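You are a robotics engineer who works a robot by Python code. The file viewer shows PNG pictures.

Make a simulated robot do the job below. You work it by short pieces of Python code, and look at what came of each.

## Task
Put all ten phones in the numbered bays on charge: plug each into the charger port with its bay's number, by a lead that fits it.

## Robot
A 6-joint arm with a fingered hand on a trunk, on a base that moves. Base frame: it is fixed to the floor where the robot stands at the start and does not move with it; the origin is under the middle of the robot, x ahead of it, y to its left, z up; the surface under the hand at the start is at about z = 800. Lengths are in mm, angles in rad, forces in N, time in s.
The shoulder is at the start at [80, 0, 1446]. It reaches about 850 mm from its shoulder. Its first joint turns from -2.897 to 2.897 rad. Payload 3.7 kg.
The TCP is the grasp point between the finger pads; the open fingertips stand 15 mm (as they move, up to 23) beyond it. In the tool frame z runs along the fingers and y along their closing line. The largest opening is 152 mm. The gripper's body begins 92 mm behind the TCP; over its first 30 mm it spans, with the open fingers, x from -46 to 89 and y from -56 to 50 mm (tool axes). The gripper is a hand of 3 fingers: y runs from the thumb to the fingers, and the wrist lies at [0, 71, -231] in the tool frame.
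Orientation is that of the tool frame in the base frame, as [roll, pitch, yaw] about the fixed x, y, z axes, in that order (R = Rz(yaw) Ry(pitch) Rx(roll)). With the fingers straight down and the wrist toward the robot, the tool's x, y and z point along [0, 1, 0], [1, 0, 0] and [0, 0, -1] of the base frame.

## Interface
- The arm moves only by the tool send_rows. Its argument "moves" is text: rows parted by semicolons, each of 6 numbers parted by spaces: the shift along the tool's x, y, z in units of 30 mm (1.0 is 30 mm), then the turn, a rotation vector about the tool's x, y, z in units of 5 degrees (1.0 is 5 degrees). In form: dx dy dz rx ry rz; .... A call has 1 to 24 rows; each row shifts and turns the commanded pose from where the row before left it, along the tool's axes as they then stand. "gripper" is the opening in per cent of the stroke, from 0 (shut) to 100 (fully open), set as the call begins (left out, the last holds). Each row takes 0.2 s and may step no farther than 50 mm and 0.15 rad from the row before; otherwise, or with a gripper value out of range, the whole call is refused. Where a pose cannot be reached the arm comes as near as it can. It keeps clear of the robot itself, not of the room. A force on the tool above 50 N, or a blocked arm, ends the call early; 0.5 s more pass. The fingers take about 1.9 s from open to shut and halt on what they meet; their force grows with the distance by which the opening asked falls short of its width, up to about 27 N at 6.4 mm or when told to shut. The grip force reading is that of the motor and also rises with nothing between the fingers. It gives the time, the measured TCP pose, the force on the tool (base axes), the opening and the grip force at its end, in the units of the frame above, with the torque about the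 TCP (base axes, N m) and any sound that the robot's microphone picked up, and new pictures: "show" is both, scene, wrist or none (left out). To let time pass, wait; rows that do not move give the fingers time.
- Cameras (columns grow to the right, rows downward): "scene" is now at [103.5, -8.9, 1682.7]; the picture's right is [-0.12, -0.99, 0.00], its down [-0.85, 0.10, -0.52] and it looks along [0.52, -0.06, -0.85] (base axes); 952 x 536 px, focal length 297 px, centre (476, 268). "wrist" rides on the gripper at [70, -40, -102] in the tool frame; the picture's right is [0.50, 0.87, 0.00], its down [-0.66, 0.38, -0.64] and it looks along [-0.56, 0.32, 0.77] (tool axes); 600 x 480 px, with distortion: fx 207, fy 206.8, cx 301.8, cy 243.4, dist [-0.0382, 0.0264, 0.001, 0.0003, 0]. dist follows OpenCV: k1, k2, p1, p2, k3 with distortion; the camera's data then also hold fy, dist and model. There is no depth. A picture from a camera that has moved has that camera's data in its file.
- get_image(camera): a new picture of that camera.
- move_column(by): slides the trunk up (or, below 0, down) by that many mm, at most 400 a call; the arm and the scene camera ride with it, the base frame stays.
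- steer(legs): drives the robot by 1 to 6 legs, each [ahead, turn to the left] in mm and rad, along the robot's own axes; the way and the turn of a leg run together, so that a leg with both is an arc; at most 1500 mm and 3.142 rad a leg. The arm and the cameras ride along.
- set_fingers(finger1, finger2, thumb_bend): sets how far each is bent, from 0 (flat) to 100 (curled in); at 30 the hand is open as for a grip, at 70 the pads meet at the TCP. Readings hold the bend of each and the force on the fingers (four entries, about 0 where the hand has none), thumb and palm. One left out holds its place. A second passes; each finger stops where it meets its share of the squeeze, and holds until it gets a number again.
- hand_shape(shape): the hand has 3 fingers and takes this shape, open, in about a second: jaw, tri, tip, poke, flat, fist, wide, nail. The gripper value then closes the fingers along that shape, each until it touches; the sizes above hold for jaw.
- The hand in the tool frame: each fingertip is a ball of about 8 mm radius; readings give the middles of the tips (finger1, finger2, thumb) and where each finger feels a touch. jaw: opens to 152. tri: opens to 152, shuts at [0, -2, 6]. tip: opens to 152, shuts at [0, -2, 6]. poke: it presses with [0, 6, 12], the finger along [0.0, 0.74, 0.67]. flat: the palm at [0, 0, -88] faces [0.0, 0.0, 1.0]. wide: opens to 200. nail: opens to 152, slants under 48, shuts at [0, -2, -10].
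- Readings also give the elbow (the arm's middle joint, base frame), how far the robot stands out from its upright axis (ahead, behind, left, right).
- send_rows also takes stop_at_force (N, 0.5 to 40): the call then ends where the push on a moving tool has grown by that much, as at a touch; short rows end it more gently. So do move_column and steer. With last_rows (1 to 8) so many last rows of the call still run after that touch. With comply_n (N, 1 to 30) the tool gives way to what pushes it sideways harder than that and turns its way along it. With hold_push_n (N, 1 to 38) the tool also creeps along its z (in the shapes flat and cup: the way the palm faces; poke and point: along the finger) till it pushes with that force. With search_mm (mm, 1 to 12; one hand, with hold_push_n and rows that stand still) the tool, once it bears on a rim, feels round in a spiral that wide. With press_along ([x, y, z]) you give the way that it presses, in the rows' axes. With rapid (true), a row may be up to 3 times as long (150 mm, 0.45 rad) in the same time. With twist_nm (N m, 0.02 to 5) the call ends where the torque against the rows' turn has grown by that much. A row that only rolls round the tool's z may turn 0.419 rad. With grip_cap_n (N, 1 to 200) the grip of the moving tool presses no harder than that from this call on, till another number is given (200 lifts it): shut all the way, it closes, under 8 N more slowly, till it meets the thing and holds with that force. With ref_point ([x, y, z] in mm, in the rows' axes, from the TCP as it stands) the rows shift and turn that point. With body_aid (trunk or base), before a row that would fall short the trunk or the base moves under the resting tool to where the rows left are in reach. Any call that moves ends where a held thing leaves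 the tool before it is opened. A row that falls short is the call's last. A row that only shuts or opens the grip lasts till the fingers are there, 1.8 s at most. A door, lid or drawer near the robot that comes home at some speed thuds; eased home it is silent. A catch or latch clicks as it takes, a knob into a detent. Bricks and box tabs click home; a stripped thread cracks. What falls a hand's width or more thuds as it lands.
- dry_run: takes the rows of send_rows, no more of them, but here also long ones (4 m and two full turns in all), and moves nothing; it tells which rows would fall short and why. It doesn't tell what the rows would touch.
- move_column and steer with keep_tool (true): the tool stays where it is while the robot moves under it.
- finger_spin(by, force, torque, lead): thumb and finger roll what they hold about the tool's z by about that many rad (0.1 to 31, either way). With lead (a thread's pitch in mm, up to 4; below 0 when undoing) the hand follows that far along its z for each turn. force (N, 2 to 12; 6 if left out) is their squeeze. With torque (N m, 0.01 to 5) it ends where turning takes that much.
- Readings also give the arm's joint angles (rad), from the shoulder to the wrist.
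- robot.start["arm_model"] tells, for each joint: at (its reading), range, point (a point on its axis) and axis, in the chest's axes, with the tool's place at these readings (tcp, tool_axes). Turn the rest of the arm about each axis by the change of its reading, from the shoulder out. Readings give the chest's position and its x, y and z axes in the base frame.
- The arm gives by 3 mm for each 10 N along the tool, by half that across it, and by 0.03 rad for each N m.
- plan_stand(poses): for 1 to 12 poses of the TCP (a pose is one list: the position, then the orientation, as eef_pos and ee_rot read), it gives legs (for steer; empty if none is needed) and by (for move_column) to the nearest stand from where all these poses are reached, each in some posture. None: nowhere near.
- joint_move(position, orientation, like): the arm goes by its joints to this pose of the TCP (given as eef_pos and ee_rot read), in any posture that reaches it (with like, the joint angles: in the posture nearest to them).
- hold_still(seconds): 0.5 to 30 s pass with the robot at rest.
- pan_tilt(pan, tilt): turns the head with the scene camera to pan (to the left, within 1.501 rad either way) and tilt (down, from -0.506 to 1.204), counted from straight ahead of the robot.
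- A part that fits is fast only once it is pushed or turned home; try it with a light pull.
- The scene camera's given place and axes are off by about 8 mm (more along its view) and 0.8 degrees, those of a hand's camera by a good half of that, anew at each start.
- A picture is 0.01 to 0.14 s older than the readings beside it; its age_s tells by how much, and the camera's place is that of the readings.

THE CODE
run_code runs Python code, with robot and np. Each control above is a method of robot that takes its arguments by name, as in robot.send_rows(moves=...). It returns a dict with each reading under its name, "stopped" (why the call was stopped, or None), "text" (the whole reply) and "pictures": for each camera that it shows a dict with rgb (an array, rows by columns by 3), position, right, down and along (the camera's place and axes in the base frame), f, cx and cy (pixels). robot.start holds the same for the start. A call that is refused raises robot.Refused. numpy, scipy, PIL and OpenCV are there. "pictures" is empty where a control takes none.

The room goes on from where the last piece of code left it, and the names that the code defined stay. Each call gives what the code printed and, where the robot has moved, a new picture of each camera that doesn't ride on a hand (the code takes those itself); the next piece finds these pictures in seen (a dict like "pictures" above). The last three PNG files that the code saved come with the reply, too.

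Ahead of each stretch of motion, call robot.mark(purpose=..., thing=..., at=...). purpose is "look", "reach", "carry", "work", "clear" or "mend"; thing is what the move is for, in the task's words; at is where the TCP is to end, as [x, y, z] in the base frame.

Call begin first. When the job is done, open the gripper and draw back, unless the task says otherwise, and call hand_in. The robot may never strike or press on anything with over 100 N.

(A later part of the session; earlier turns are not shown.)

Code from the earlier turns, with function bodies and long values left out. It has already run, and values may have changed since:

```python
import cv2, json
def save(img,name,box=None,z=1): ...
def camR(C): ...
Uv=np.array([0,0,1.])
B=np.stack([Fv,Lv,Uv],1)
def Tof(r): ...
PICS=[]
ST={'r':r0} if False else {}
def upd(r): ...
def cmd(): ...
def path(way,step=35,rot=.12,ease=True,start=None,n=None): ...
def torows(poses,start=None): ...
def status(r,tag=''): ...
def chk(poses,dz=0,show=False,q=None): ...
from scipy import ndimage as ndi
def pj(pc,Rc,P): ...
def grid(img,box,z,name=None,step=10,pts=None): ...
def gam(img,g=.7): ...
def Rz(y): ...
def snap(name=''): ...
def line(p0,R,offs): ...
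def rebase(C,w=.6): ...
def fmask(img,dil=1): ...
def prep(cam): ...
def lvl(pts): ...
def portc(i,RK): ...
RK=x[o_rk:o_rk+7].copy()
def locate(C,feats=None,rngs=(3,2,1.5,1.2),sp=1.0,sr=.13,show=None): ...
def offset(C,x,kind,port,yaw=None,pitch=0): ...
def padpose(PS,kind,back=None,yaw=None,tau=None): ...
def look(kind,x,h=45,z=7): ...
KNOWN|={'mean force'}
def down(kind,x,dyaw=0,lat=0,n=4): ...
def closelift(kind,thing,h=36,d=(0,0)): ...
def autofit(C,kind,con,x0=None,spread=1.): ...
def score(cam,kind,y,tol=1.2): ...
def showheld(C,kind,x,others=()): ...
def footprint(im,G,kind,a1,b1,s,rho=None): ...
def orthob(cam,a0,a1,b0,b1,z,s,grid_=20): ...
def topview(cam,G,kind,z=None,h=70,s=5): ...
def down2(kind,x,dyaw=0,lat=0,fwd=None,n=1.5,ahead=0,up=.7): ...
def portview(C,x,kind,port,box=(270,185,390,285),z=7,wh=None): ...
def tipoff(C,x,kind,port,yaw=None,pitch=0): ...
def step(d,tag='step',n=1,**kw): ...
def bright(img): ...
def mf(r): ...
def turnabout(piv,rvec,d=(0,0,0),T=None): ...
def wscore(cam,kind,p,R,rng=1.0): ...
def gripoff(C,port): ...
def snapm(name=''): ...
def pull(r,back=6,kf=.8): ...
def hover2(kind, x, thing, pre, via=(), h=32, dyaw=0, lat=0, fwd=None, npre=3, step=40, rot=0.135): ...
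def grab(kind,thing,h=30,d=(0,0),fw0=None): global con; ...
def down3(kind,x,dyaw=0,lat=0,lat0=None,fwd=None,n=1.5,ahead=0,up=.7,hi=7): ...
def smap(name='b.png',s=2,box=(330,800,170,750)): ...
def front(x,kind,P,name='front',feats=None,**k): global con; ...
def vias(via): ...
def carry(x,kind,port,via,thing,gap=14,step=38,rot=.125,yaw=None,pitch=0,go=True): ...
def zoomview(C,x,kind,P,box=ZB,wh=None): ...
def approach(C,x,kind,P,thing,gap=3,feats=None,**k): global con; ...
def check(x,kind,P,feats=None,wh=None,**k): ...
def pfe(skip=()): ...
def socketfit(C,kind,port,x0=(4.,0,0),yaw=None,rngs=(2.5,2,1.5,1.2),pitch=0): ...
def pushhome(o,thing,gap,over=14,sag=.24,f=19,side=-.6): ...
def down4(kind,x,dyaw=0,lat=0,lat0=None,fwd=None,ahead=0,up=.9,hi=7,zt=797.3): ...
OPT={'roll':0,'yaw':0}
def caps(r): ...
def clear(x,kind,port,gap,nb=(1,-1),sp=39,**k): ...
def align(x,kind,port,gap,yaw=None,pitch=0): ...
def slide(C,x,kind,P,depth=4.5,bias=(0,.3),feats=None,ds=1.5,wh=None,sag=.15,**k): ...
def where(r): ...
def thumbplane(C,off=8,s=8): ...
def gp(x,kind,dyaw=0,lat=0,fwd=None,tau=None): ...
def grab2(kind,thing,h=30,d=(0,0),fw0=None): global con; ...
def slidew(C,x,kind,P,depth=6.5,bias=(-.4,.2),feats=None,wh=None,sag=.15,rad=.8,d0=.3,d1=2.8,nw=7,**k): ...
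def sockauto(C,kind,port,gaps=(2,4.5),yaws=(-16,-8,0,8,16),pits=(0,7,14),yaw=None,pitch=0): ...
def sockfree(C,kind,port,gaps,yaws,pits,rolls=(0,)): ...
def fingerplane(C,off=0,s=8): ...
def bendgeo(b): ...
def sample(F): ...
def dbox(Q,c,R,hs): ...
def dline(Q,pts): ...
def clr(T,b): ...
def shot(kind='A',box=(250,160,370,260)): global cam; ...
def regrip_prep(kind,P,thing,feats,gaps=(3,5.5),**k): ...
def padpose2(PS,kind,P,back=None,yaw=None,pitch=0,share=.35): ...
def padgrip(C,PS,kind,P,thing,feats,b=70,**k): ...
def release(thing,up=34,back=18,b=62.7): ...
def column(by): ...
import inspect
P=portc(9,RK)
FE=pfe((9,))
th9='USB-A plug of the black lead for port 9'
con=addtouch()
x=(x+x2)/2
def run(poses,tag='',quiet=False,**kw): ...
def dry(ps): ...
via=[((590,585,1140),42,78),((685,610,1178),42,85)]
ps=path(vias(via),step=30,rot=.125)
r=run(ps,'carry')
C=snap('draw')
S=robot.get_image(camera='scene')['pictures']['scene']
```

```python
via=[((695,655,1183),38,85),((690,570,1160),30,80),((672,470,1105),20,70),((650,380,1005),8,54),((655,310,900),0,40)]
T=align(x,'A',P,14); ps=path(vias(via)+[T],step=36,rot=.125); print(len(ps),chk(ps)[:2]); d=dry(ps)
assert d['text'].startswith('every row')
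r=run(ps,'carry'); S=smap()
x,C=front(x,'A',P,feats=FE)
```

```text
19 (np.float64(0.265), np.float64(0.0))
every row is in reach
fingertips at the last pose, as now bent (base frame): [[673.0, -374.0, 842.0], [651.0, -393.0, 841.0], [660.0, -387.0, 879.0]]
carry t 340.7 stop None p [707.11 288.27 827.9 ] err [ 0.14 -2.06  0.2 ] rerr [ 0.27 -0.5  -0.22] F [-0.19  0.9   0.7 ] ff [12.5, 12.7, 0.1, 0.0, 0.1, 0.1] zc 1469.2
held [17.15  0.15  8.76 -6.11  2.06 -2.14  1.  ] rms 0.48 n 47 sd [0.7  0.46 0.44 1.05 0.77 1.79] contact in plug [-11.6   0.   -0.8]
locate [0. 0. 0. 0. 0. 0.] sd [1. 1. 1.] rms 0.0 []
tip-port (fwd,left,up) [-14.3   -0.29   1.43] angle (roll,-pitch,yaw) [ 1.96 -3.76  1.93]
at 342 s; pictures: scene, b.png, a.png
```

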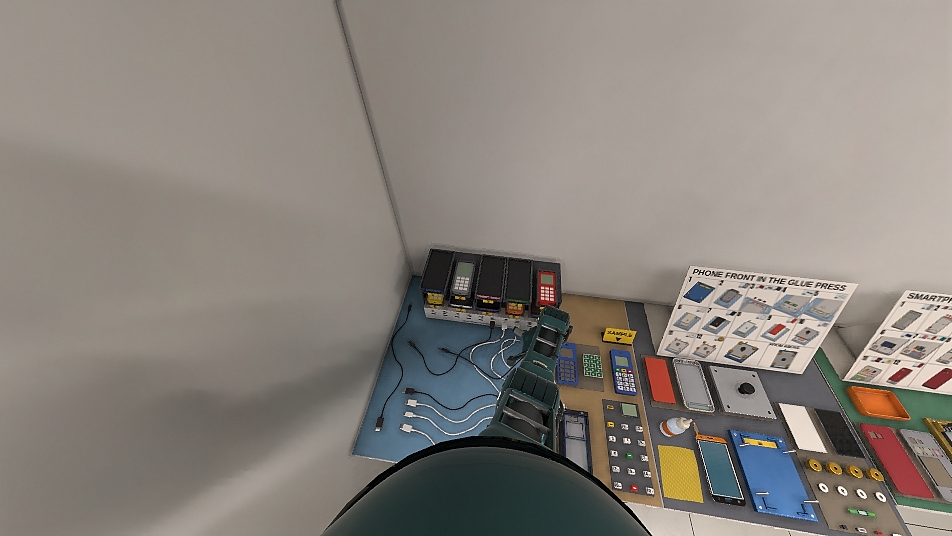

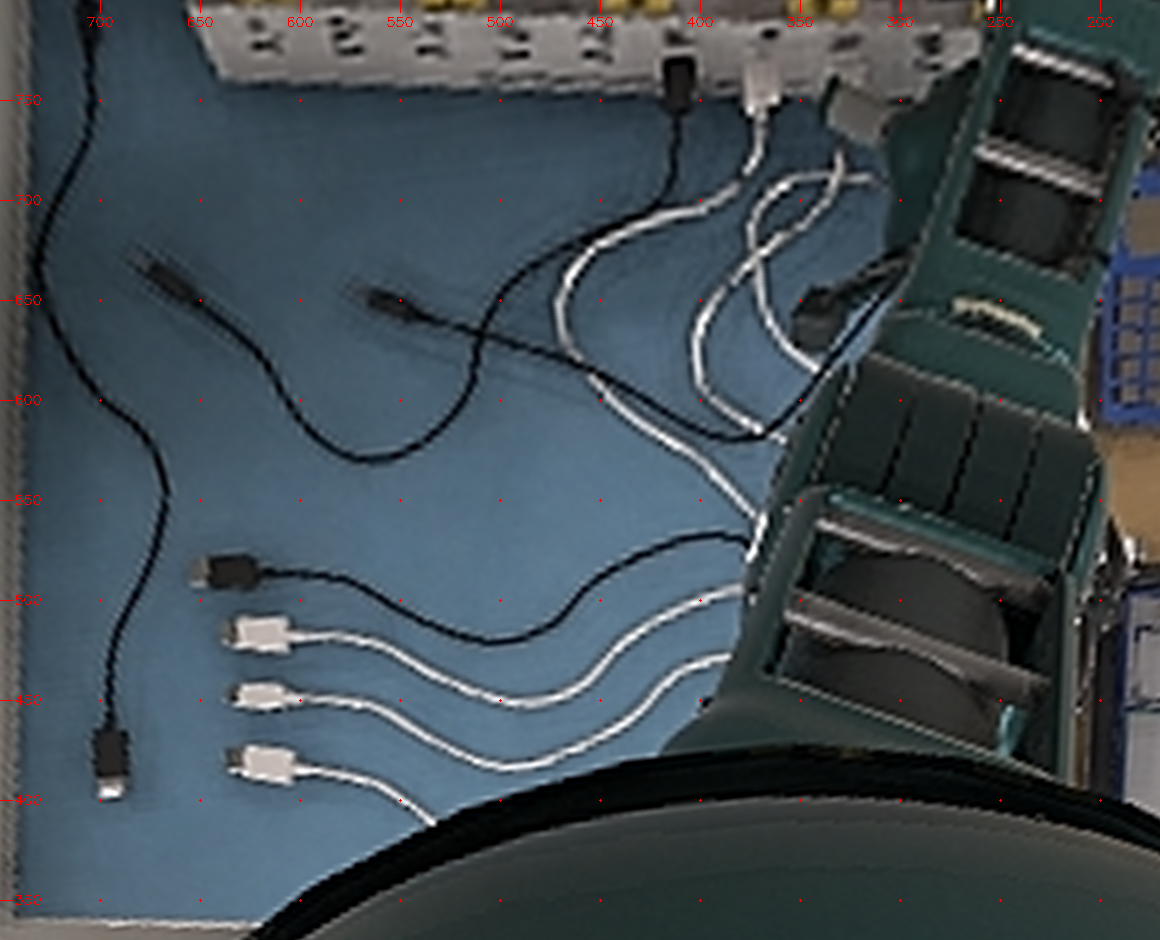

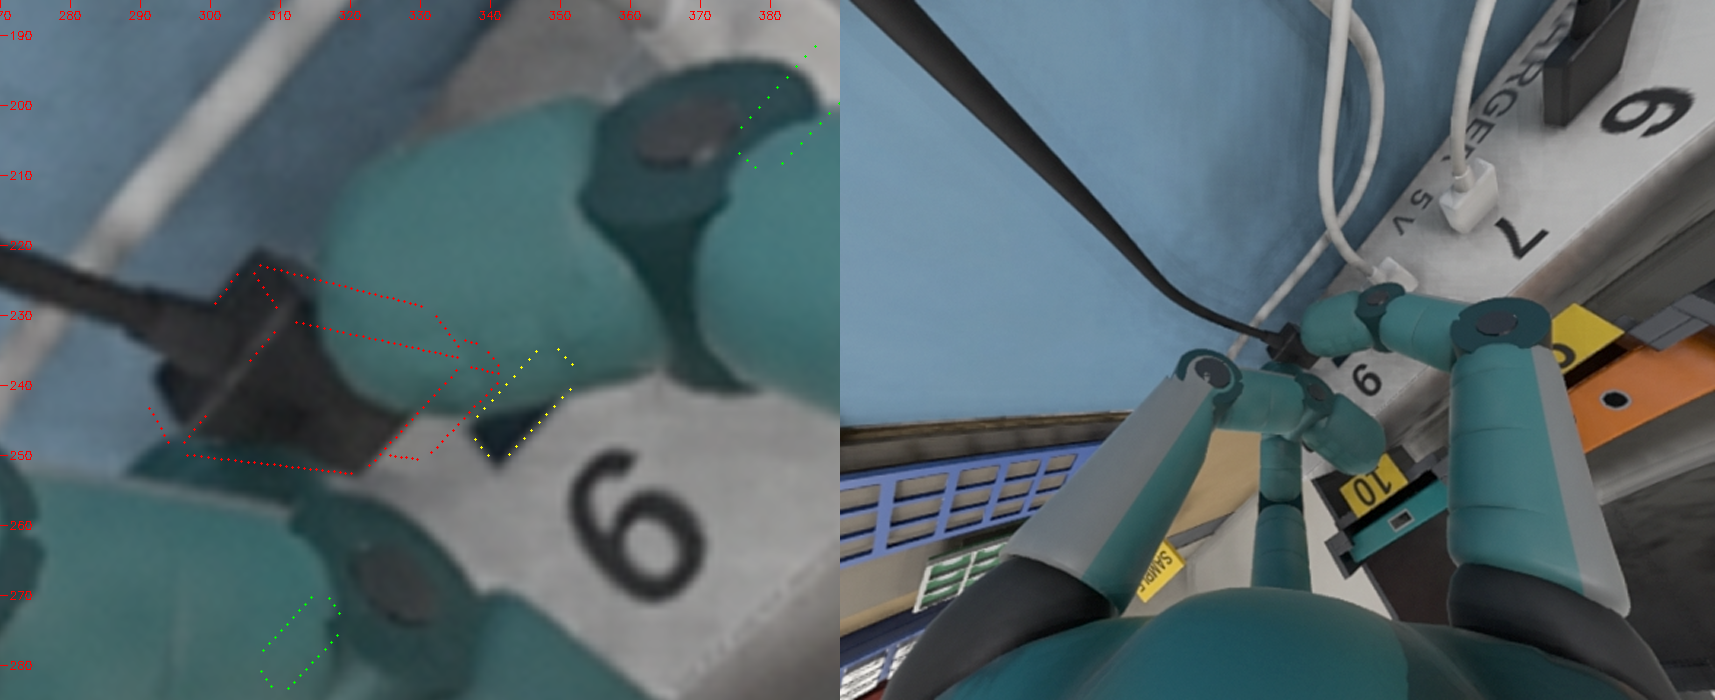

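```python
FC=np.array([RK[0],RK[1],0.]); FEv=np.array([-np.sin(RK[4]),np.cos(RK[4]),0]); FN=np.array([np.cos(RK[4]),np.sin(RK[4]),0])
def facemap(cam,s0=-205,s1=205,z0=805,z1=885,k=4,dep=0):
    ss=np.arange(s1,s0,-1/k); zz=np.arange(z1,z0,-1/k); Sg,Zg=np.meshgrid(ss,zz)
    X=FC+FN*dep+Sg[...,None]*FEv+Zg[...,None]*Uv; X=X.reshape(-1,3); q=(X-cam['position'])@camR(cam); ok=q[:,2]>15
    ok&=(q[:,0]**2+q[:,1]**2)<(1.9*q[:,2])**2
    uv=pj(cam['position'],camR(cam),X); uv[~ok]=-100
    u2=pj(cam['position'],camR(cam),X+FEv*.5)-uv; u3=pj(cam['position'],camR(cam),X+Uv*.5)-uv
    J=np.stack([u2,u3],-1)*2; sv=np.sqrt(np.abs(J[:,0,0]*J[:,1,1]-J[:,0,1]*J[:,1,0])); sv[~ok]=0
    mp=uv.reshape(*Sg.shape,2).astype(np.float32); im=cv2.remap(cam['rgb'],mp[...,0],mp[...,1],cv2.INTER_CUBIC)
    m=cv2.remap(cv2.dilate(fmask(cam['rgb']).astype(np.uint8),np.ones((5,5),np.uint8)),mp[...,0],mp[...,1],cv2.INTER_NEAREST,borderValue=1)
    return im,sv.reshape(Sg.shape)*(m==0)
ids=[i for i,c in enumerate(PICS) if 'T' in c and 'cam' in c and i not in(128,138)]
FM={i:facemap(PICS[i]['cam']) for i in ids}
rows=[]
for i in (26,46,55,65,70,82,100,109,124):
    im,w=FM[i]; im=gam(im,.8).copy(); im[w==0]//=3; cv2.putText(im,str(i),(5,20),0,.7,(255,0,0),2); rows.append(im)
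save(np.vstack(rows[:5]),'a.png'); save(np.vstack(rows[5:]),'b.png')
```

```text
at 342 s; pictures: a.png, b.png
```

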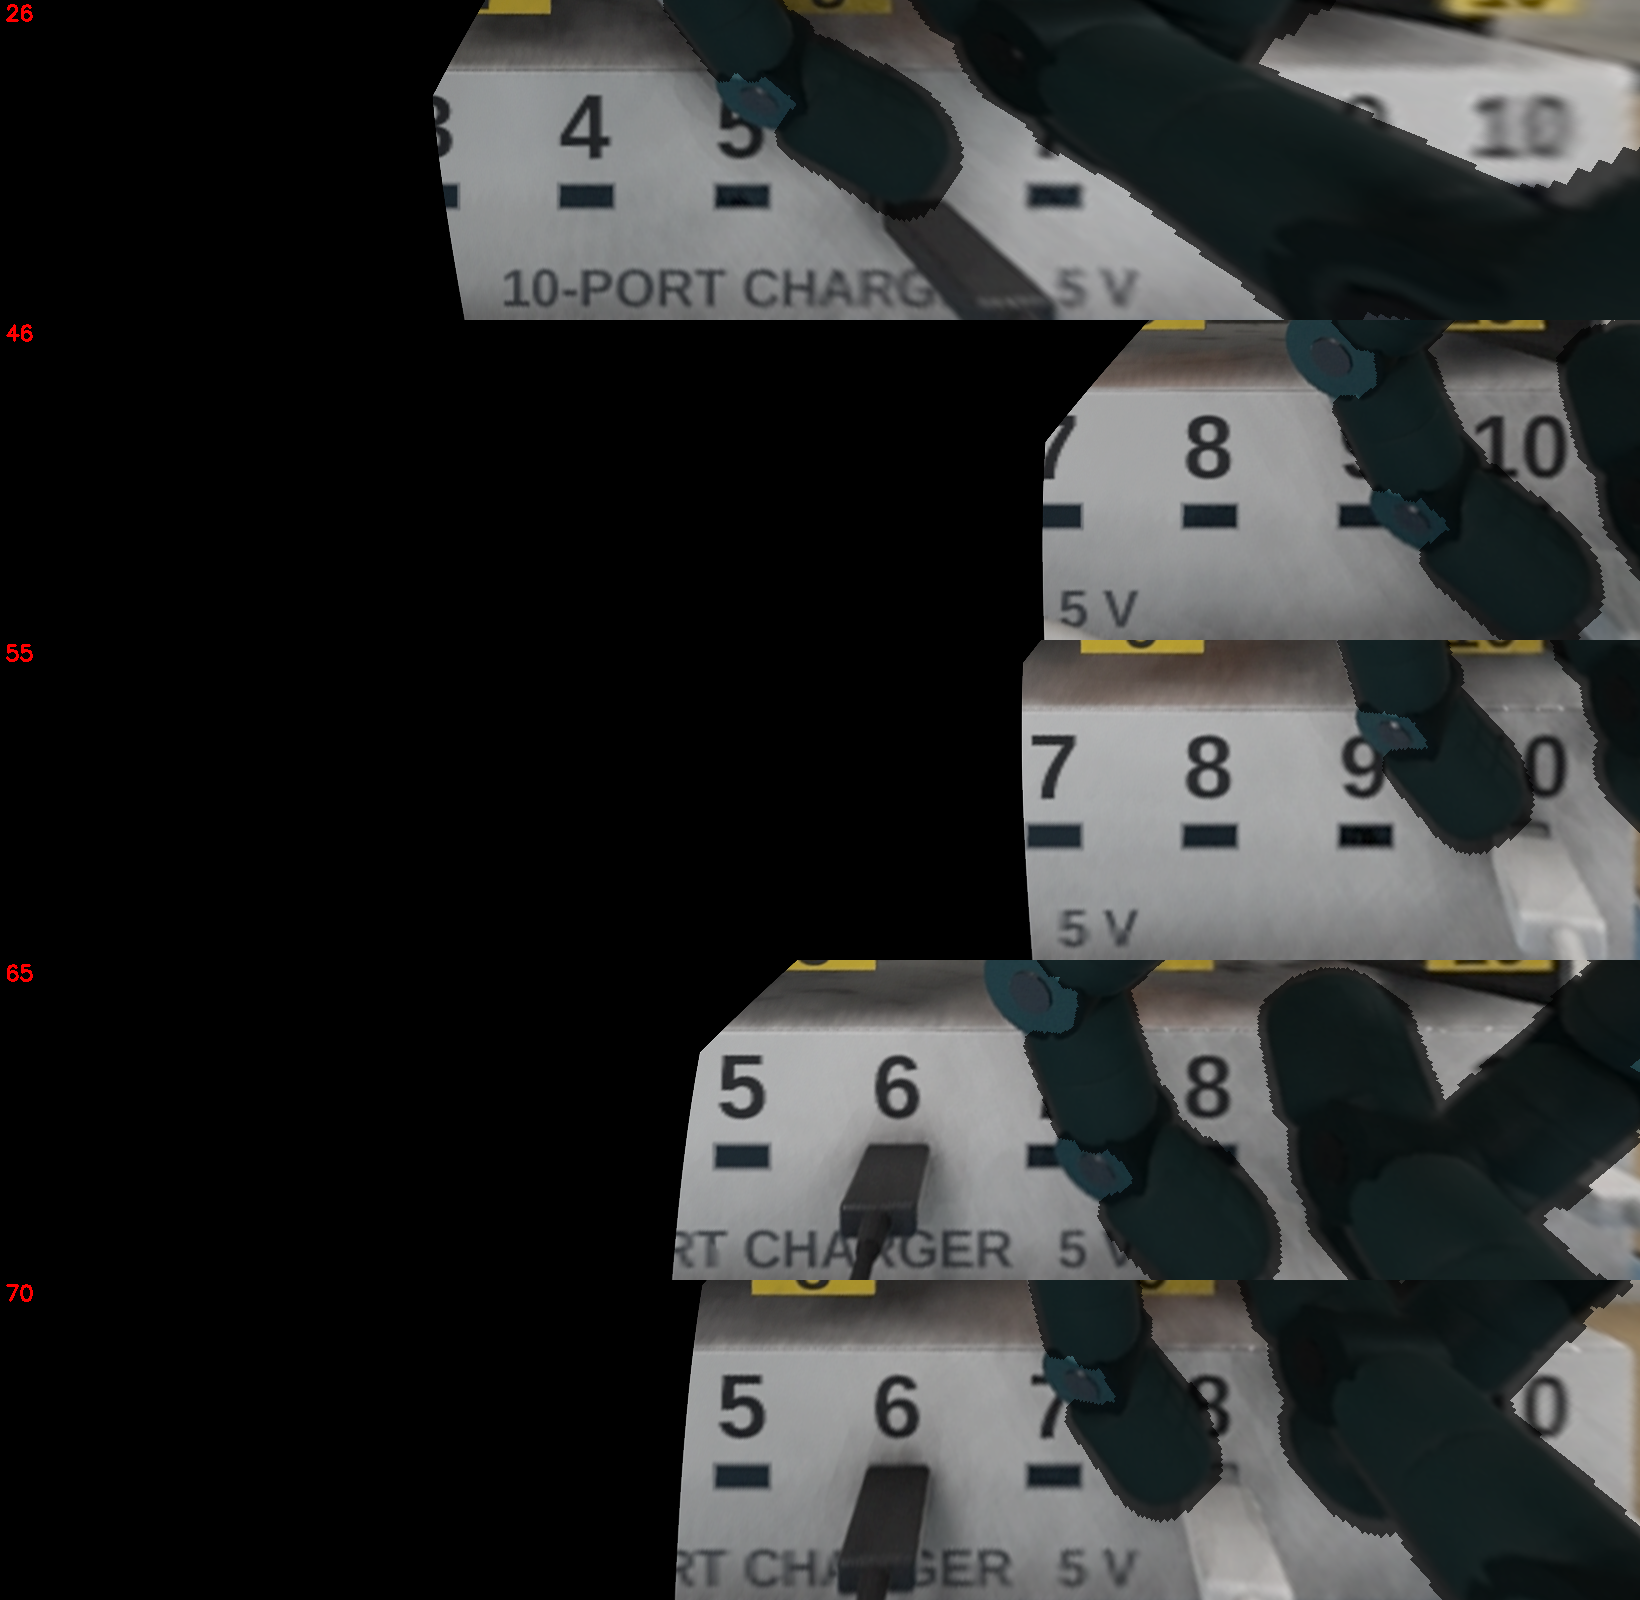

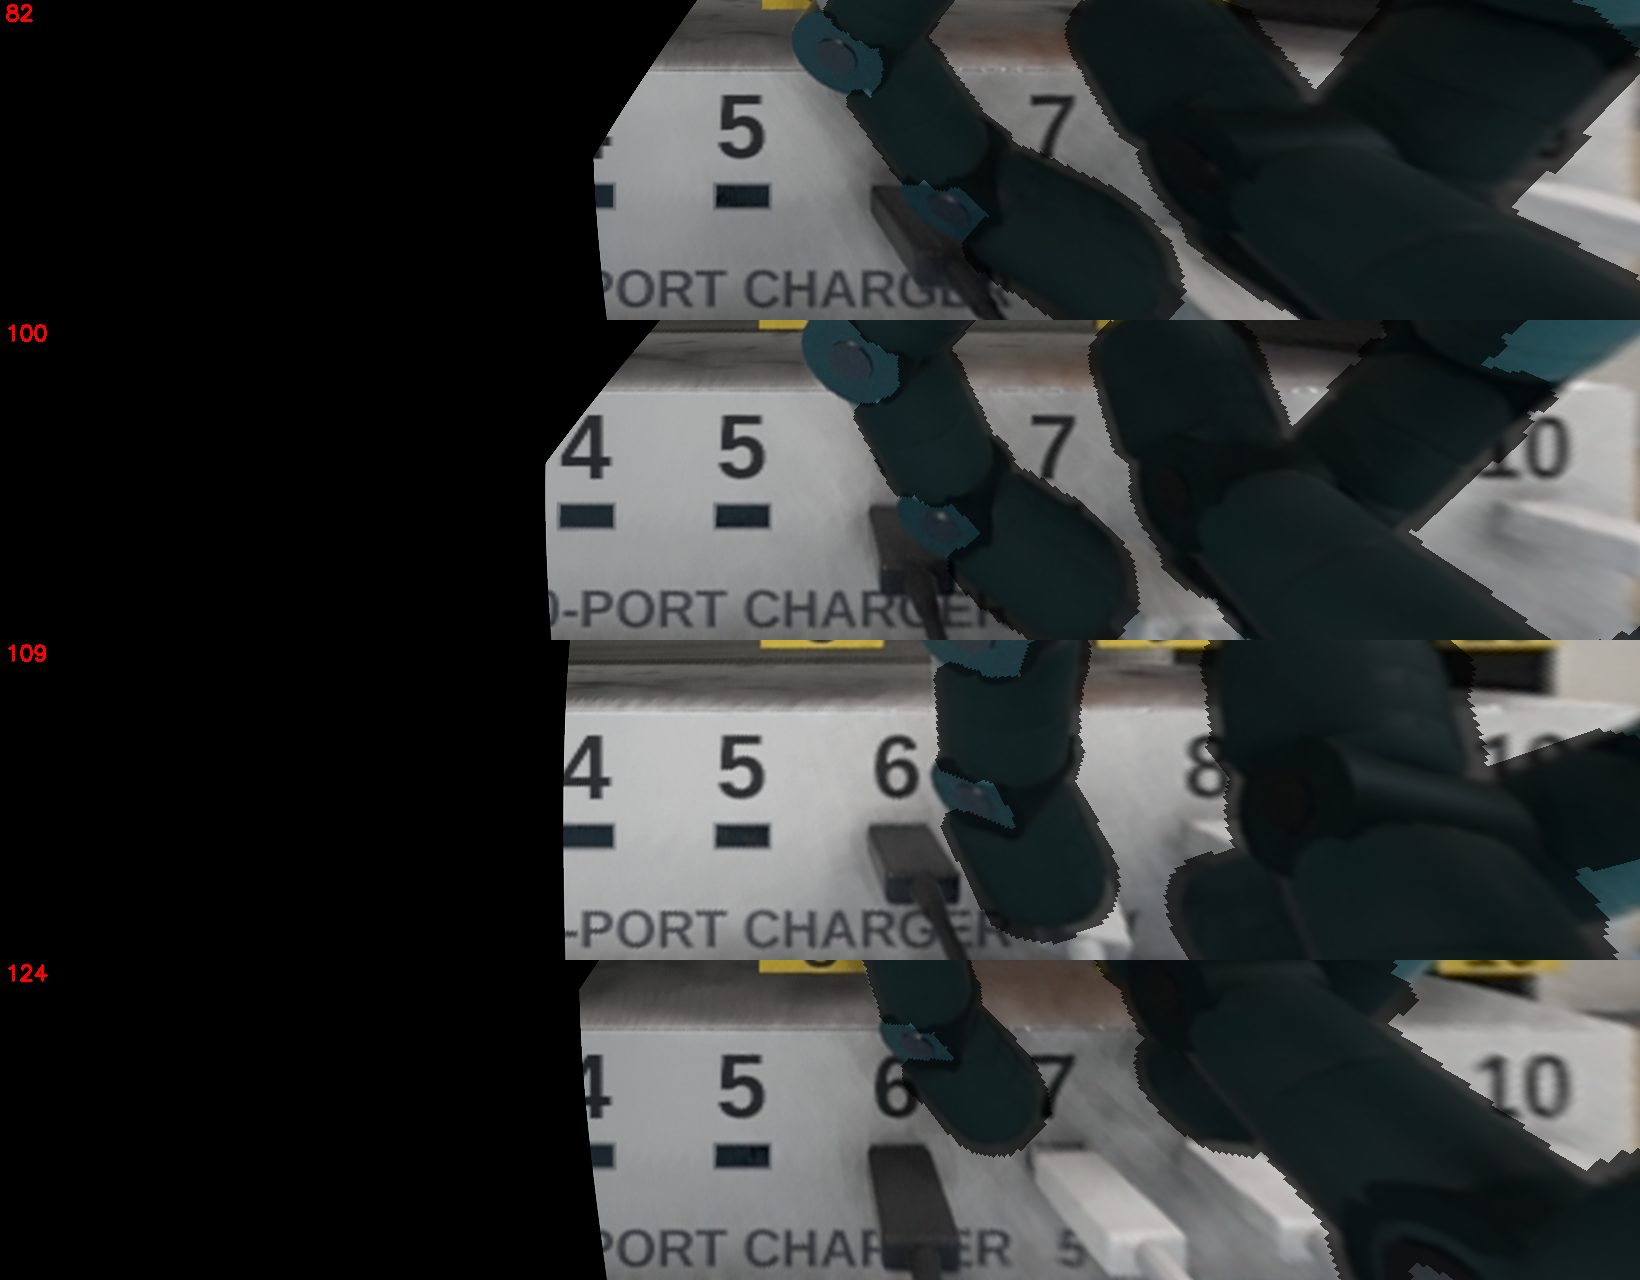

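```python
def digfeat(n,FM,show=None,k=4,minres=1.0):
    s=(5.5-n)*RK[3]; hw=14 if n==10 else 9; j0=int((205-s-hw)*k); j1=int((205-s+hw)*k); i0=int((885-863.5)*k); i1=int((885-842)*k); A_=[];W_=[]
    for i,(im,w) in FM.items():
        g=(255*(im[i0:i1,j0:j1].astype(float).mean(2)/255)**.7); ww=w[i0:i1,j0:j1].copy(); c=im[i0:i1,j0:j1].astype(float)
        ww[ndi.binary_dilation(ndi.uniform_filter((c[...,2]-c[...,0]),5)>14,iterations=5)]=0
        if (ww>0).mean()<.6 or ww.max()<minres: continue
        hi=np.percentile(g[ww>0],75); lo=np.percentile(g[ww>0],5)
        if hi-lo<40: continue
        A_.append(((g-lo)/(hi-lo)).clip(0,1)); W_.append(ww**2)
    if not A_: return None
    A_=np.array(A_); W_=np.array(W_); M=(A_*W_).sum(0)/(W_.sum(0)+1e-9); M[W_.sum(0)==0]=1
    W2=W_*np.exp(-((A_-M)/.3)**2); M=(A_*W2).sum(0)/(W2.sum(0)+1e-9); good=ndi.binary_erosion(W_.sum(0)>0,iterations=3,border_value=1); M[W_.sum(0)==0]=1
    M=ndi.gaussian_filter(M,.8); U=cv2.resize(M,None,fx=4,fy=4,interpolation=cv2.INTER_CUBIC); cs,_=cv2.findContours((U<.5).astype(np.uint8),cv2.RETR_LIST,cv2.CHAIN_APPROX_NONE)
    gy,gx=np.gradient(ndi.gaussian_filter(U,4)); X=[];N=[]
    for c in cs:
        c=c[:,0]
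        if len(c)<60: continue
        for t in range(0,len(c),20):
            u,v=c[t]; g=np.array([gx[v,u],gy[v,u]]); g/=np.linalg.norm(g)+1e-9; ok=good[min(v//4,good.shape[0]-1),min(u//4,good.shape[1]-1)]
            for dt in(-10,10):
                u2,v2=c[(t+dt)%len(c)]; g2=np.array([gx[v2,u2],gy[v2,u2]]); ok&=g@g2/(np.linalg.norm(g2)+1e-9)>.88
            if not ok: continue
            uu,vv=(u+.5+.5*g[0])/4-.5,(v+.5+.5*g[1])/4-.5
            X.append(FC+FEv*(205-(j0+uu)/k)+Uv*(885-(i0+vv)/k)); N.append(-FEv*g[0]-Uv*g[1])
    X=np.array(X);N=np.array(N); print('digit',n,'imgs',len(A_),'pts',len(X),'centre',((X-portc(n,RK))@FEv).min().round(1),((X-portc(n,RK))@FEv).max().round(1),X[:,2].min().round(1),X[:,2].max().round(1))
    if show is not None: show.append((U.clip(0,1)*255).astype(np.uint8))
    return ('D%d'%n,X,np.cross(N,FN),N)
sh=[]; DG={}
for n in range(3,11):
    f=digfeat(n,FM,sh)
    if f: DG[n]=f
save(np.hstack([s_[:340] for s_ in sh]),'b.png',z=.7)
def find3(cam,uv,nn,rng,thr=7):
    # dark -> bright along nn only
    prep(cam); ts=np.arange(-rng-1,rng+1.01,.25); pts=uv[:,None]+nn[:,None]*ts[None,:,None]
    pr=np.mean([ndi.map_coordinates(s_,[pts[...,1],pts[...,0]],order=3,prefilter=False,mode='nearest') for s_ in cam['sp']],0)*1.73
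    mk=ndi.map_coordinates(cam['mask'].astype(np.uint8),[pts[...,1],pts[...,0]],order=0,mode='constant',cval=1)[:,2:-2]>0
    g=pr[:,4:]-pr[:,:-4]; tc=ts[2:-2]; n=len(uv); off=np.zeros(n); w=np.zeros(n); mid=len(tc)//2
    for i in range(n):
        if mk[i,mid]: continue
        best=None
        for m in range(1,len(tc)-1):
            if g[i,m]>=g[i,m-1] and g[i,m]>g[i,m+1] and g[i,m]>thr and not mk[i,max(0,m-2):m+3].any():
                s_=g[i,m]**.5*np.exp(-.5*(tc[m]/rng*1.3)**2)
                if best is None or s_>best[0]: best=(s_,m)
        if best:
            m=best[1]; a_,b_,c_=g[i,m-1:m+2]; off[i]=tc[m]+.125*(a_-c_)/(a_-2*b_+c_); w[i]=min(1,g[i,m]/25)
    return uv+nn*off[:,None],w
src=inspect.getsource(locate).replace('find2(','find3(').replace("np.clip(size/25,.35,1.2)))","np.clip(size/25,.35,1.2)*(1.3 if nm[0]=='D' else 1)))"); exec(src); LOCSRC=src
pfe0=pfe
def pfe(skip=()): return pfe0(skip)+list(DG.values())
FE=pfe((9,)); locate(C,FE)
x2=autofit(C,'A',con,x0=[17.5,0,8.5,-8,3,-3],spread=1.3); offset(C,x2,'A',P)
im,_=facemap(C['cam']); save(gam(im,.8),'c.png')
save(np.hstack([portview(C,x2,'A',P,box=(285,215,355,275),z=11),grid(bright(C['rgb']),(285,215,355,275),11)]),'a.png')
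```

```text
digit 3 imgs 2 pts 37 centre -5.4 4.3 845.4 861.2
digit 4 imgs 24 pts 37 centre -5.0 6.4 845.4 861.2
digit 5 imgs 44 pts 47 centre -5.4 5.3 845.5 861.3
digit 6 imgs 27 pts 51 centre -5.1 5.8 845.4 861.2
digit 7 imgs 20 pts 33 centre -5.0 5.7 845.4 861.3
digit 8 imgs 22 pts 54 centre -5.0 5.9 845.4 861.2
digit 9 imgs 5 pts 50 centre -8.7 5.8 845.5 863.2
digit 10 imgs 5 pts 78 centre -11.3 9.5 845.4 861.1
locate [-0.01  0.09 -0.03  0.06 -0.   -0.02] sd [0.24 0.13 0.16] rms 0.18 [('D6', 51), ('D7', 33), ('D9', 46), ('D10', 5)]
[(21.8, [18.1, -1.3, 8.4, -11.5, 6.3, -6.0]), (21.8, [18.1, -1.3, 8.4, -11.5, 6.3, -6.0]), (21.7, [18.2, -1.4, 8.3, -11.6, 6.2, -6.3])]
held [ 18.12  -1.35   8.35 -11.56   6.25  -6.39   0.98] rms 0.44 n 66 sd [0.84 0.56 0.52 0.53 0.62 1.44] contact in plug [-12.8   0.1   0.6]
tip-port (fwd,left,up) [-13.21  -2.39   1.51] angle (roll,-pitch,yaw) [-2.39 -7.5  -4.03]
at 342 s; pictures: b.png, c.png, a.png
```

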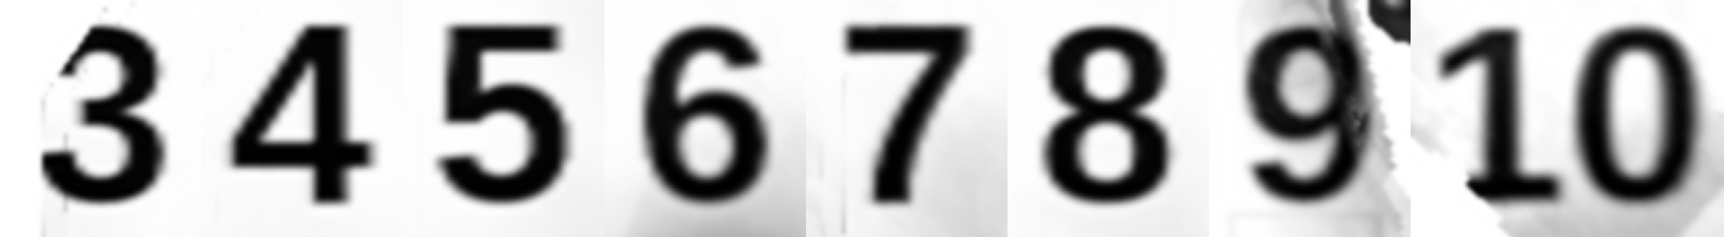

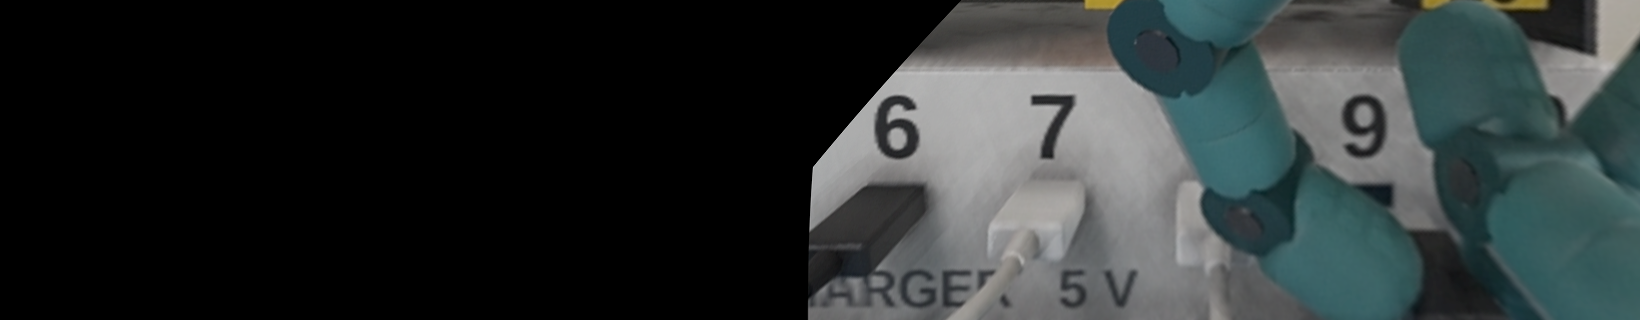

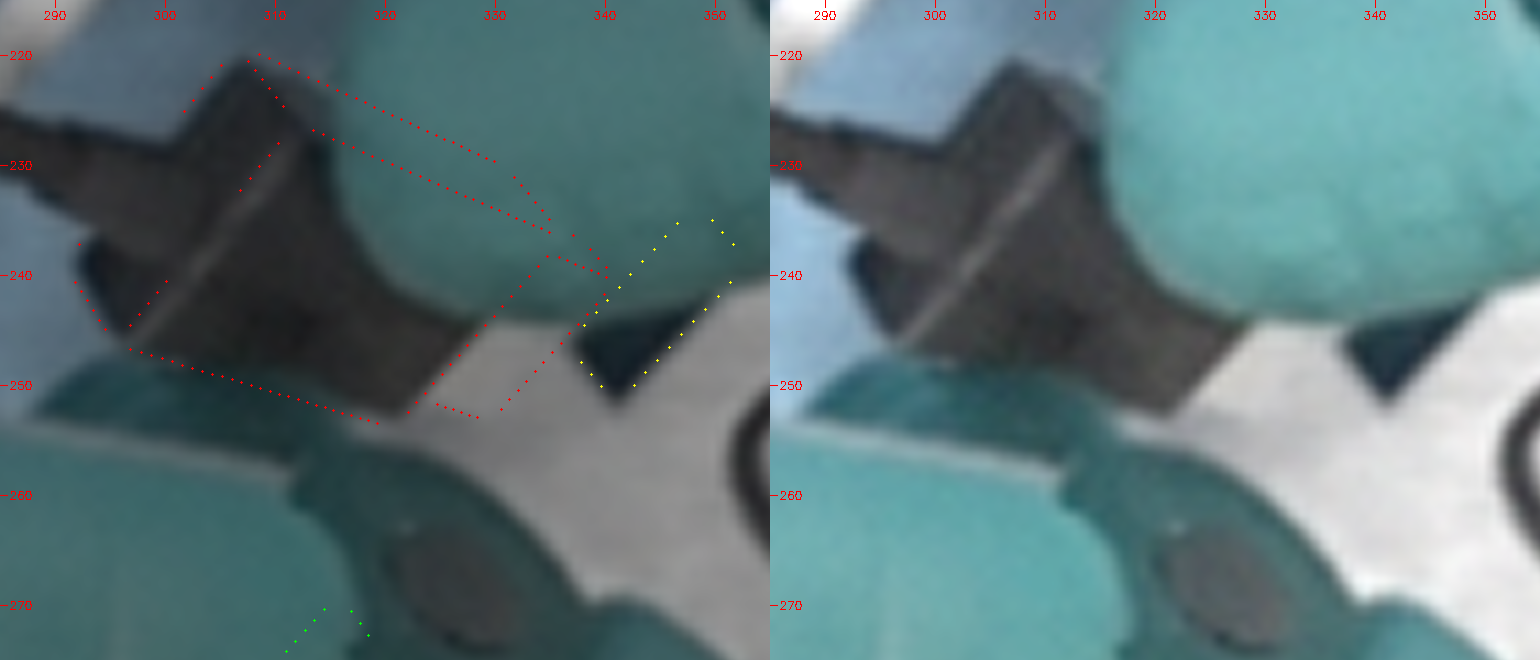

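```python
FM[138]=facemap(C['cam']); DG[9]=digfeat(9,{138:FM[138]}); FE=pfe((9,))
x=x2; print(lvl(ST['r']['fingertips'][:2]),lvl(ST['r']['touch']))
for yw,pt,rl in ((0,0,0),(-5,3,-2),(-7,4,-3),(-9,5,-3),(-11,6,-4)):
    OPT.update(yaw=yw,pitch=pt,roll=rl); print(yw,pt,rl,end=' '); clear(x,'A',P,-3.5)
```

```text
digit 9 imgs 1 pts 52 centre -5.0 5.8 845.8 861.2
[array([ 2.7, 16.5, 12.1]), array([  0.6, -11.8,  12.7])] [array([7.4, 9.3, 6.4]), array([ 3.9, -7.6,  7.4])]
0 0 0 clearance (neighbour, face) left,right [(np.float64(6.0), np.float64(11.1)), (np.float64(-0.8), np.float64(-0.4))]
-5 3 -2 clearance (neighbour, face) left,right [(np.float64(2.7), np.float64(9.1)), (np.float64(0.2), np.float64(3.1))]
-7 4 -3 clearance (neighbour, face) left,right [(np.float64(1.4), np.float64(8.1)), (np.float64(0.8), np.float64(4.5))]
-9 5 -3 clearance (neighbour, face) left,right [(np.float64(0.6), np.float64(7.1)), (np.float64(0.8), np.float64(5.8))]
-11 6 -4 clearance (neighbour, face) left,right [(np.float64(-0.7), np.float64(6.0)), (np.float64(1.5), np.float64(7.1))]
at 342 s; pictures: none, as the robot has not moved
```

```python
OPT.update(yaw=-4.5,pitch=2.5,roll=-3); clear(x,'A',P,-3.5)
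x,C=approach(C,x,'A',P,th9,gap=3,feats=FE); print(mf(ST['r']),lvl(ST['r']['touch'])); zoomview(C,x,'A',P); save(gam(C['rgb'],.8),'b.png',z=1.5)
```

```text
clearance (neighbour, face) left,right [(np.float64(2.6), np.float64(9.2)), (np.float64(0.8), np.float64(2.8))]
held [ 18.3   -1.69   8.18 -12.91   6.    -6.44   0.99] rms 0.47 n 64 sd [0.88 0.58 0.54 0.45 0.54 1.41] contact in plug [-12.9   0.    0.6]
locate [ 0.12 -0.31 -0.31 -0.02  0.    0.01] sd [0.21 0.11 0.15] rms 0.17 [('D6', 43), ('D7', 33), ('D9', 49)]
tip-port (fwd,left,up) [-1.73 -1.53 -0.53] angle (roll,-pitch,yaw) [-3.27 -2.34 -5.03]
[-0.41  0.45 -0.4 ] [array([7.9, 8.9, 6.2]), array([ 4. , -6.5,  7.9])]
at 344 s; pictures: scene, a.png, b.png
```

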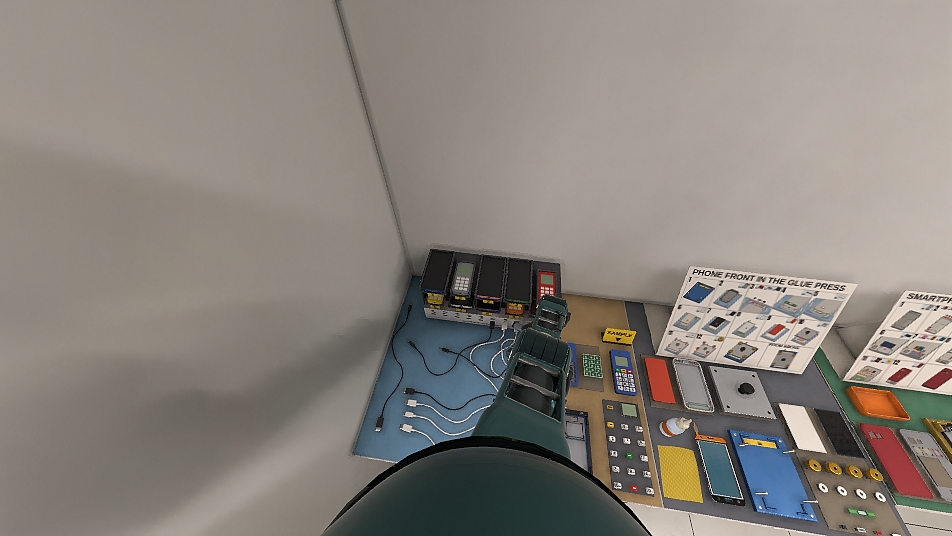

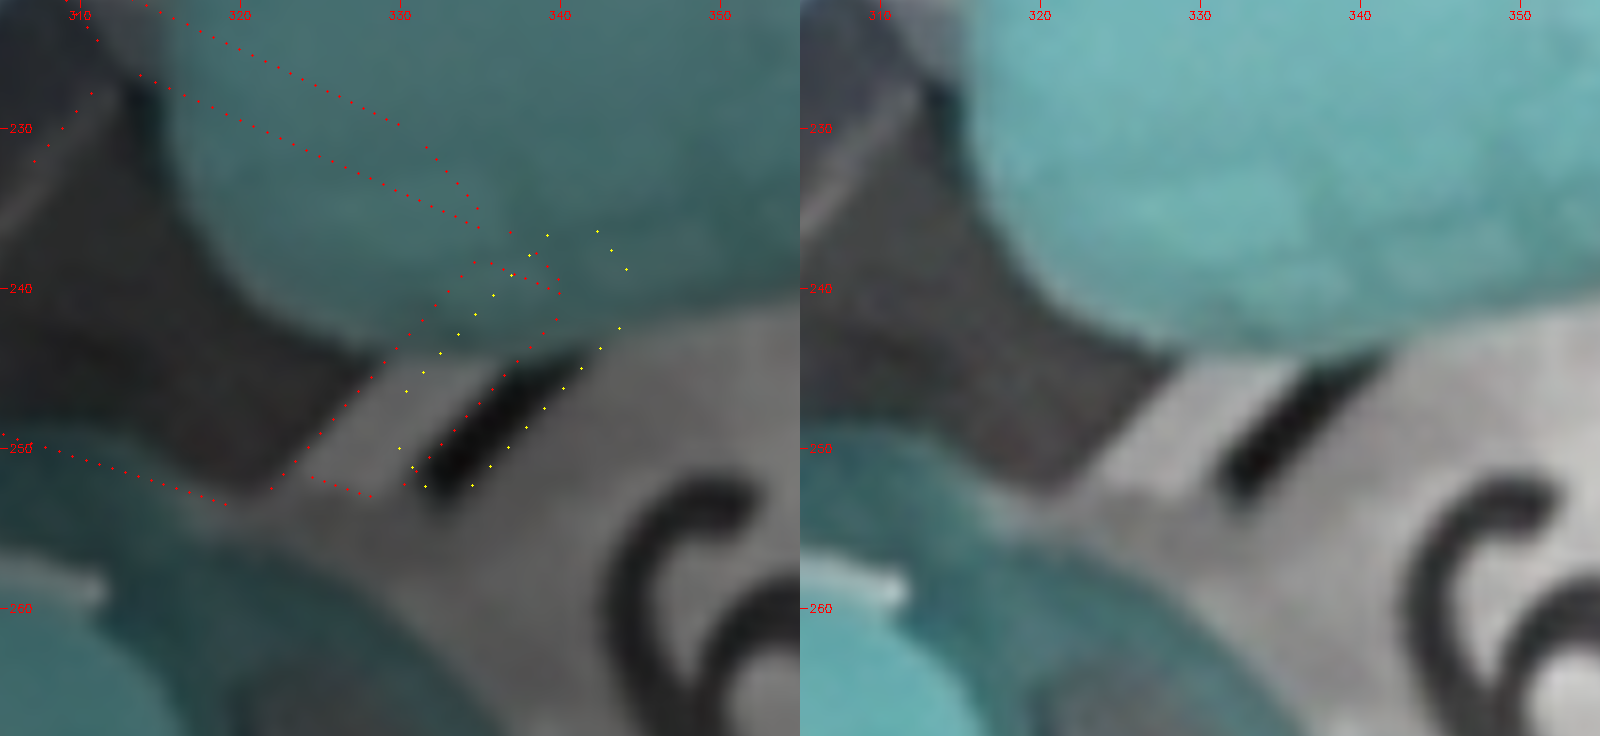

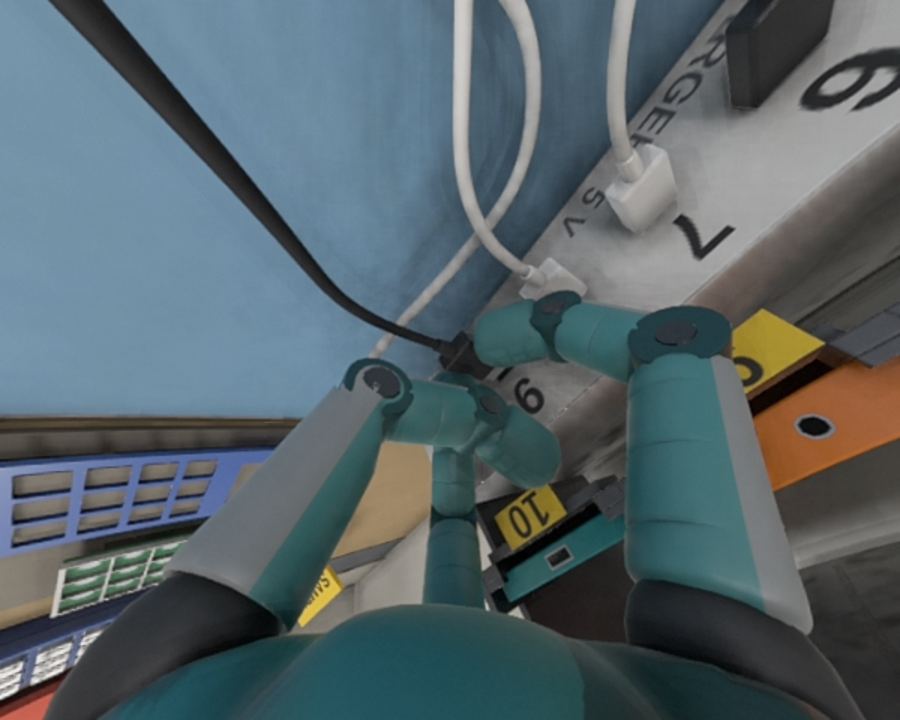

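```python
x3,C=slidew(C,x,'A',P,feats=FE,depth=7.5,bias=(-.2,.2))
```

```text
slide t 346.8 stop None p [722.33 291.93 831.4 ] err [-4.52  0.18  1.61] rerr [0.11 0.19 0.04] F [-3.26 -0.13 -1.2 ] ff [14.2, 14.3, 0.1, 0.0, 0.0, 0.2] zc 1470.3
F [-2.55 -0.37 -0.66] T [ 0.05  0.02 -0.03] acts at y,z [-12.  -8.]
locate [-0.61  0.82 -0.04  0.02 -0.    0.  ] sd [0.2  0.11 0.15] rms 0.21 [('D6', 51), ('D7', 33), ('D9', 45)]
held [20.29 -1.24  7.63 -9.38  6.72 -7.79  1.  ] rms 0.46 n 43 sd [0.85 0.6  0.56 1.04 1.02 2.2 ] contact in plug [-14.7  -0.1   1.5]
tip-port (fwd,left,up) [4.72 2.19 2.26] angle (roll,-pitch,yaw) [-4.36 -3.05 -2.24]
force [-2.55 -0.37 -0.66] None
[array([ 5.4, 10.2,  7.1]), array([ 2.6, -5.7,  9.1])]
at 347 s; pictures: scene, a.png
```

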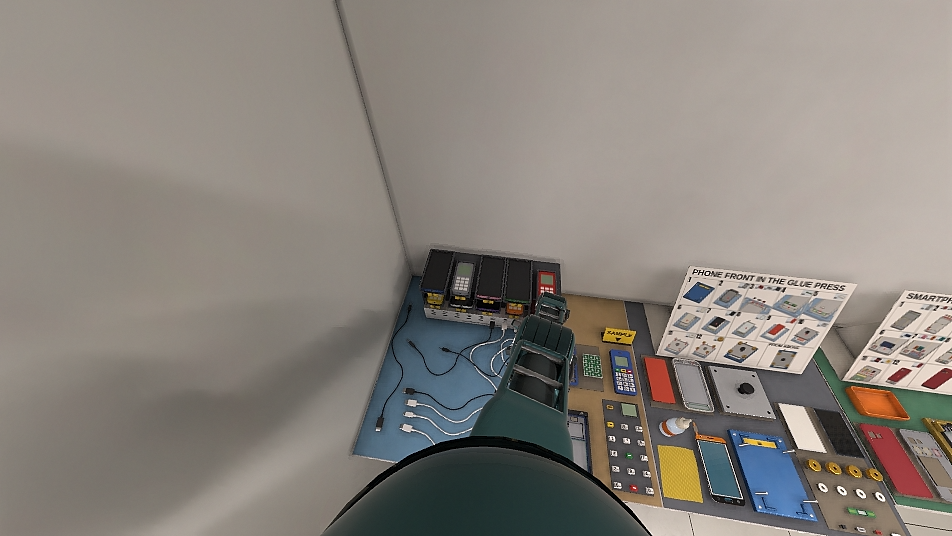

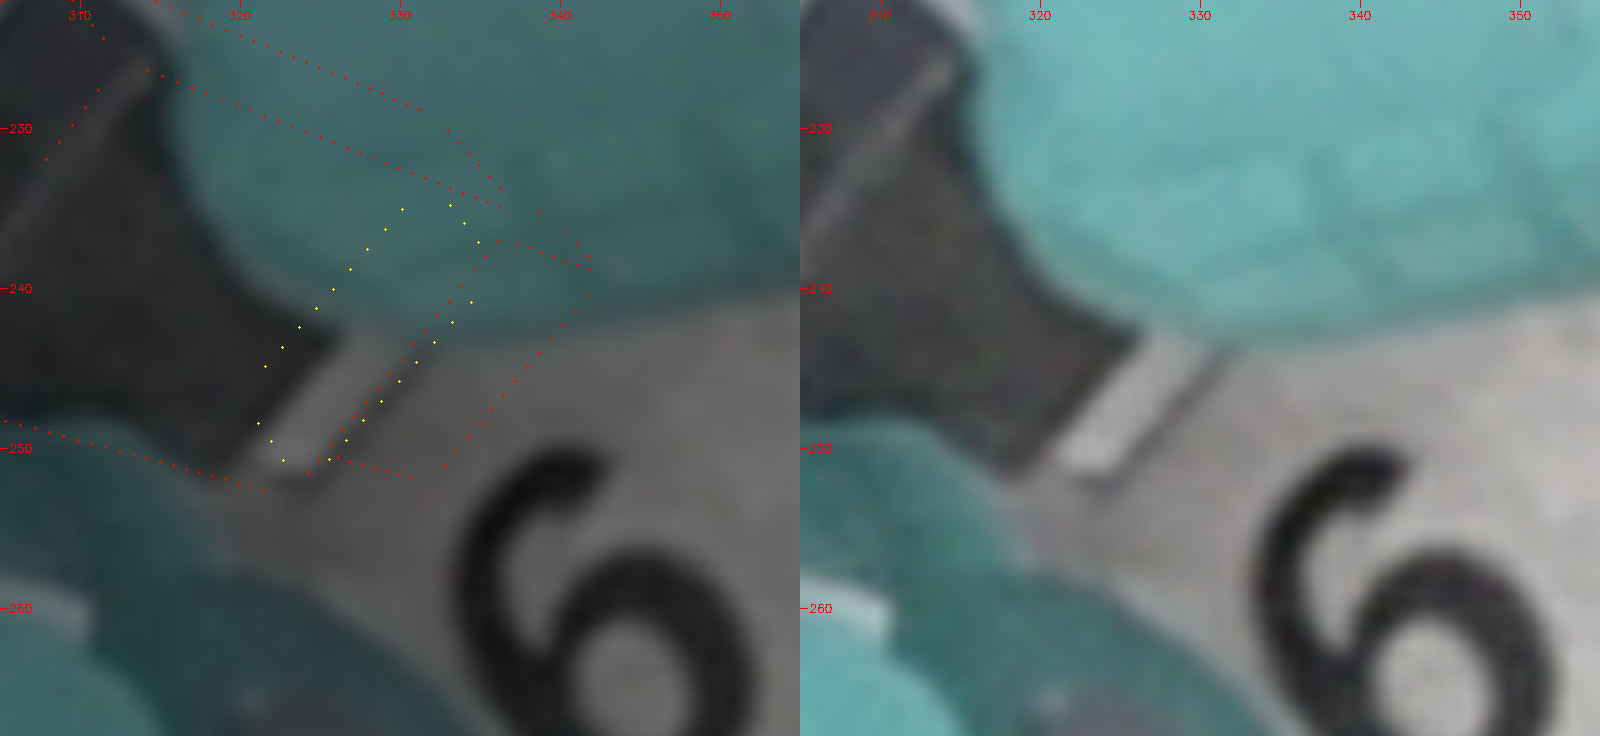

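```python
p,R=cmd(); Rw=Rz(RK[4]); r=run(line(p,R,[Rw@[d,-.05*d,.15*d] for d in (1.5,3.2,5,6.5,7.5,7.5,7.5)]),'deeper'); where(r); print(lvl(r['touch']),r.get('heard'))
C=snapm('in'); locate(C,FE); y,PS=sockfree(C,'A',P,(2.5,4.5),(-6,0),(0,5))
```

```text
{'out of reach, approached as far as the arm can': 'row 1 (row 1: the arm is stretched; short by 4.0 mm and 0.0 rad)'}
deeper t 347.1 stop None p [722.33 291.93 831.6 ] err [0. 0. 0.] rerr [0. 0. 0.] F [-3.32 -0.21 -1.1 ] ff [14.3, 14.5, 0.0, 0.0, 0.0, 0.0] zc 1470.3
F [-3.32 -0.21 -1.1 ] T [-0.02  0.    0.01] acts at y,z [ 3. -1.]
[array([ 6. , 11. ,  7.8]), array([ 2.4, -5.7,  8.6])] None
locate [-0.64  0.89 -0.06  0.01 -0.    0.01] sd [0.22 0.12 0.16] rms 0.24 [('D6', 51), ('D7', 33), ('D9', 38)]
[(np.float64(30.3), [6.1, -10.1, -3.9, -0.2, 0.0, -5.0]), (np.float64(30.0), [5.9, -10.0, -3.6, -0.2, -0.0, -4.7]), (np.float64(29.1), [1.0, -2.9, 5.2, 0.2, 0.0, -3.3]), (np.float64(25.3), [1.5, -4.7, 3.4, 0.1, 0.1, -2.7])]
at 347 s; pictures: scene, a.png
```

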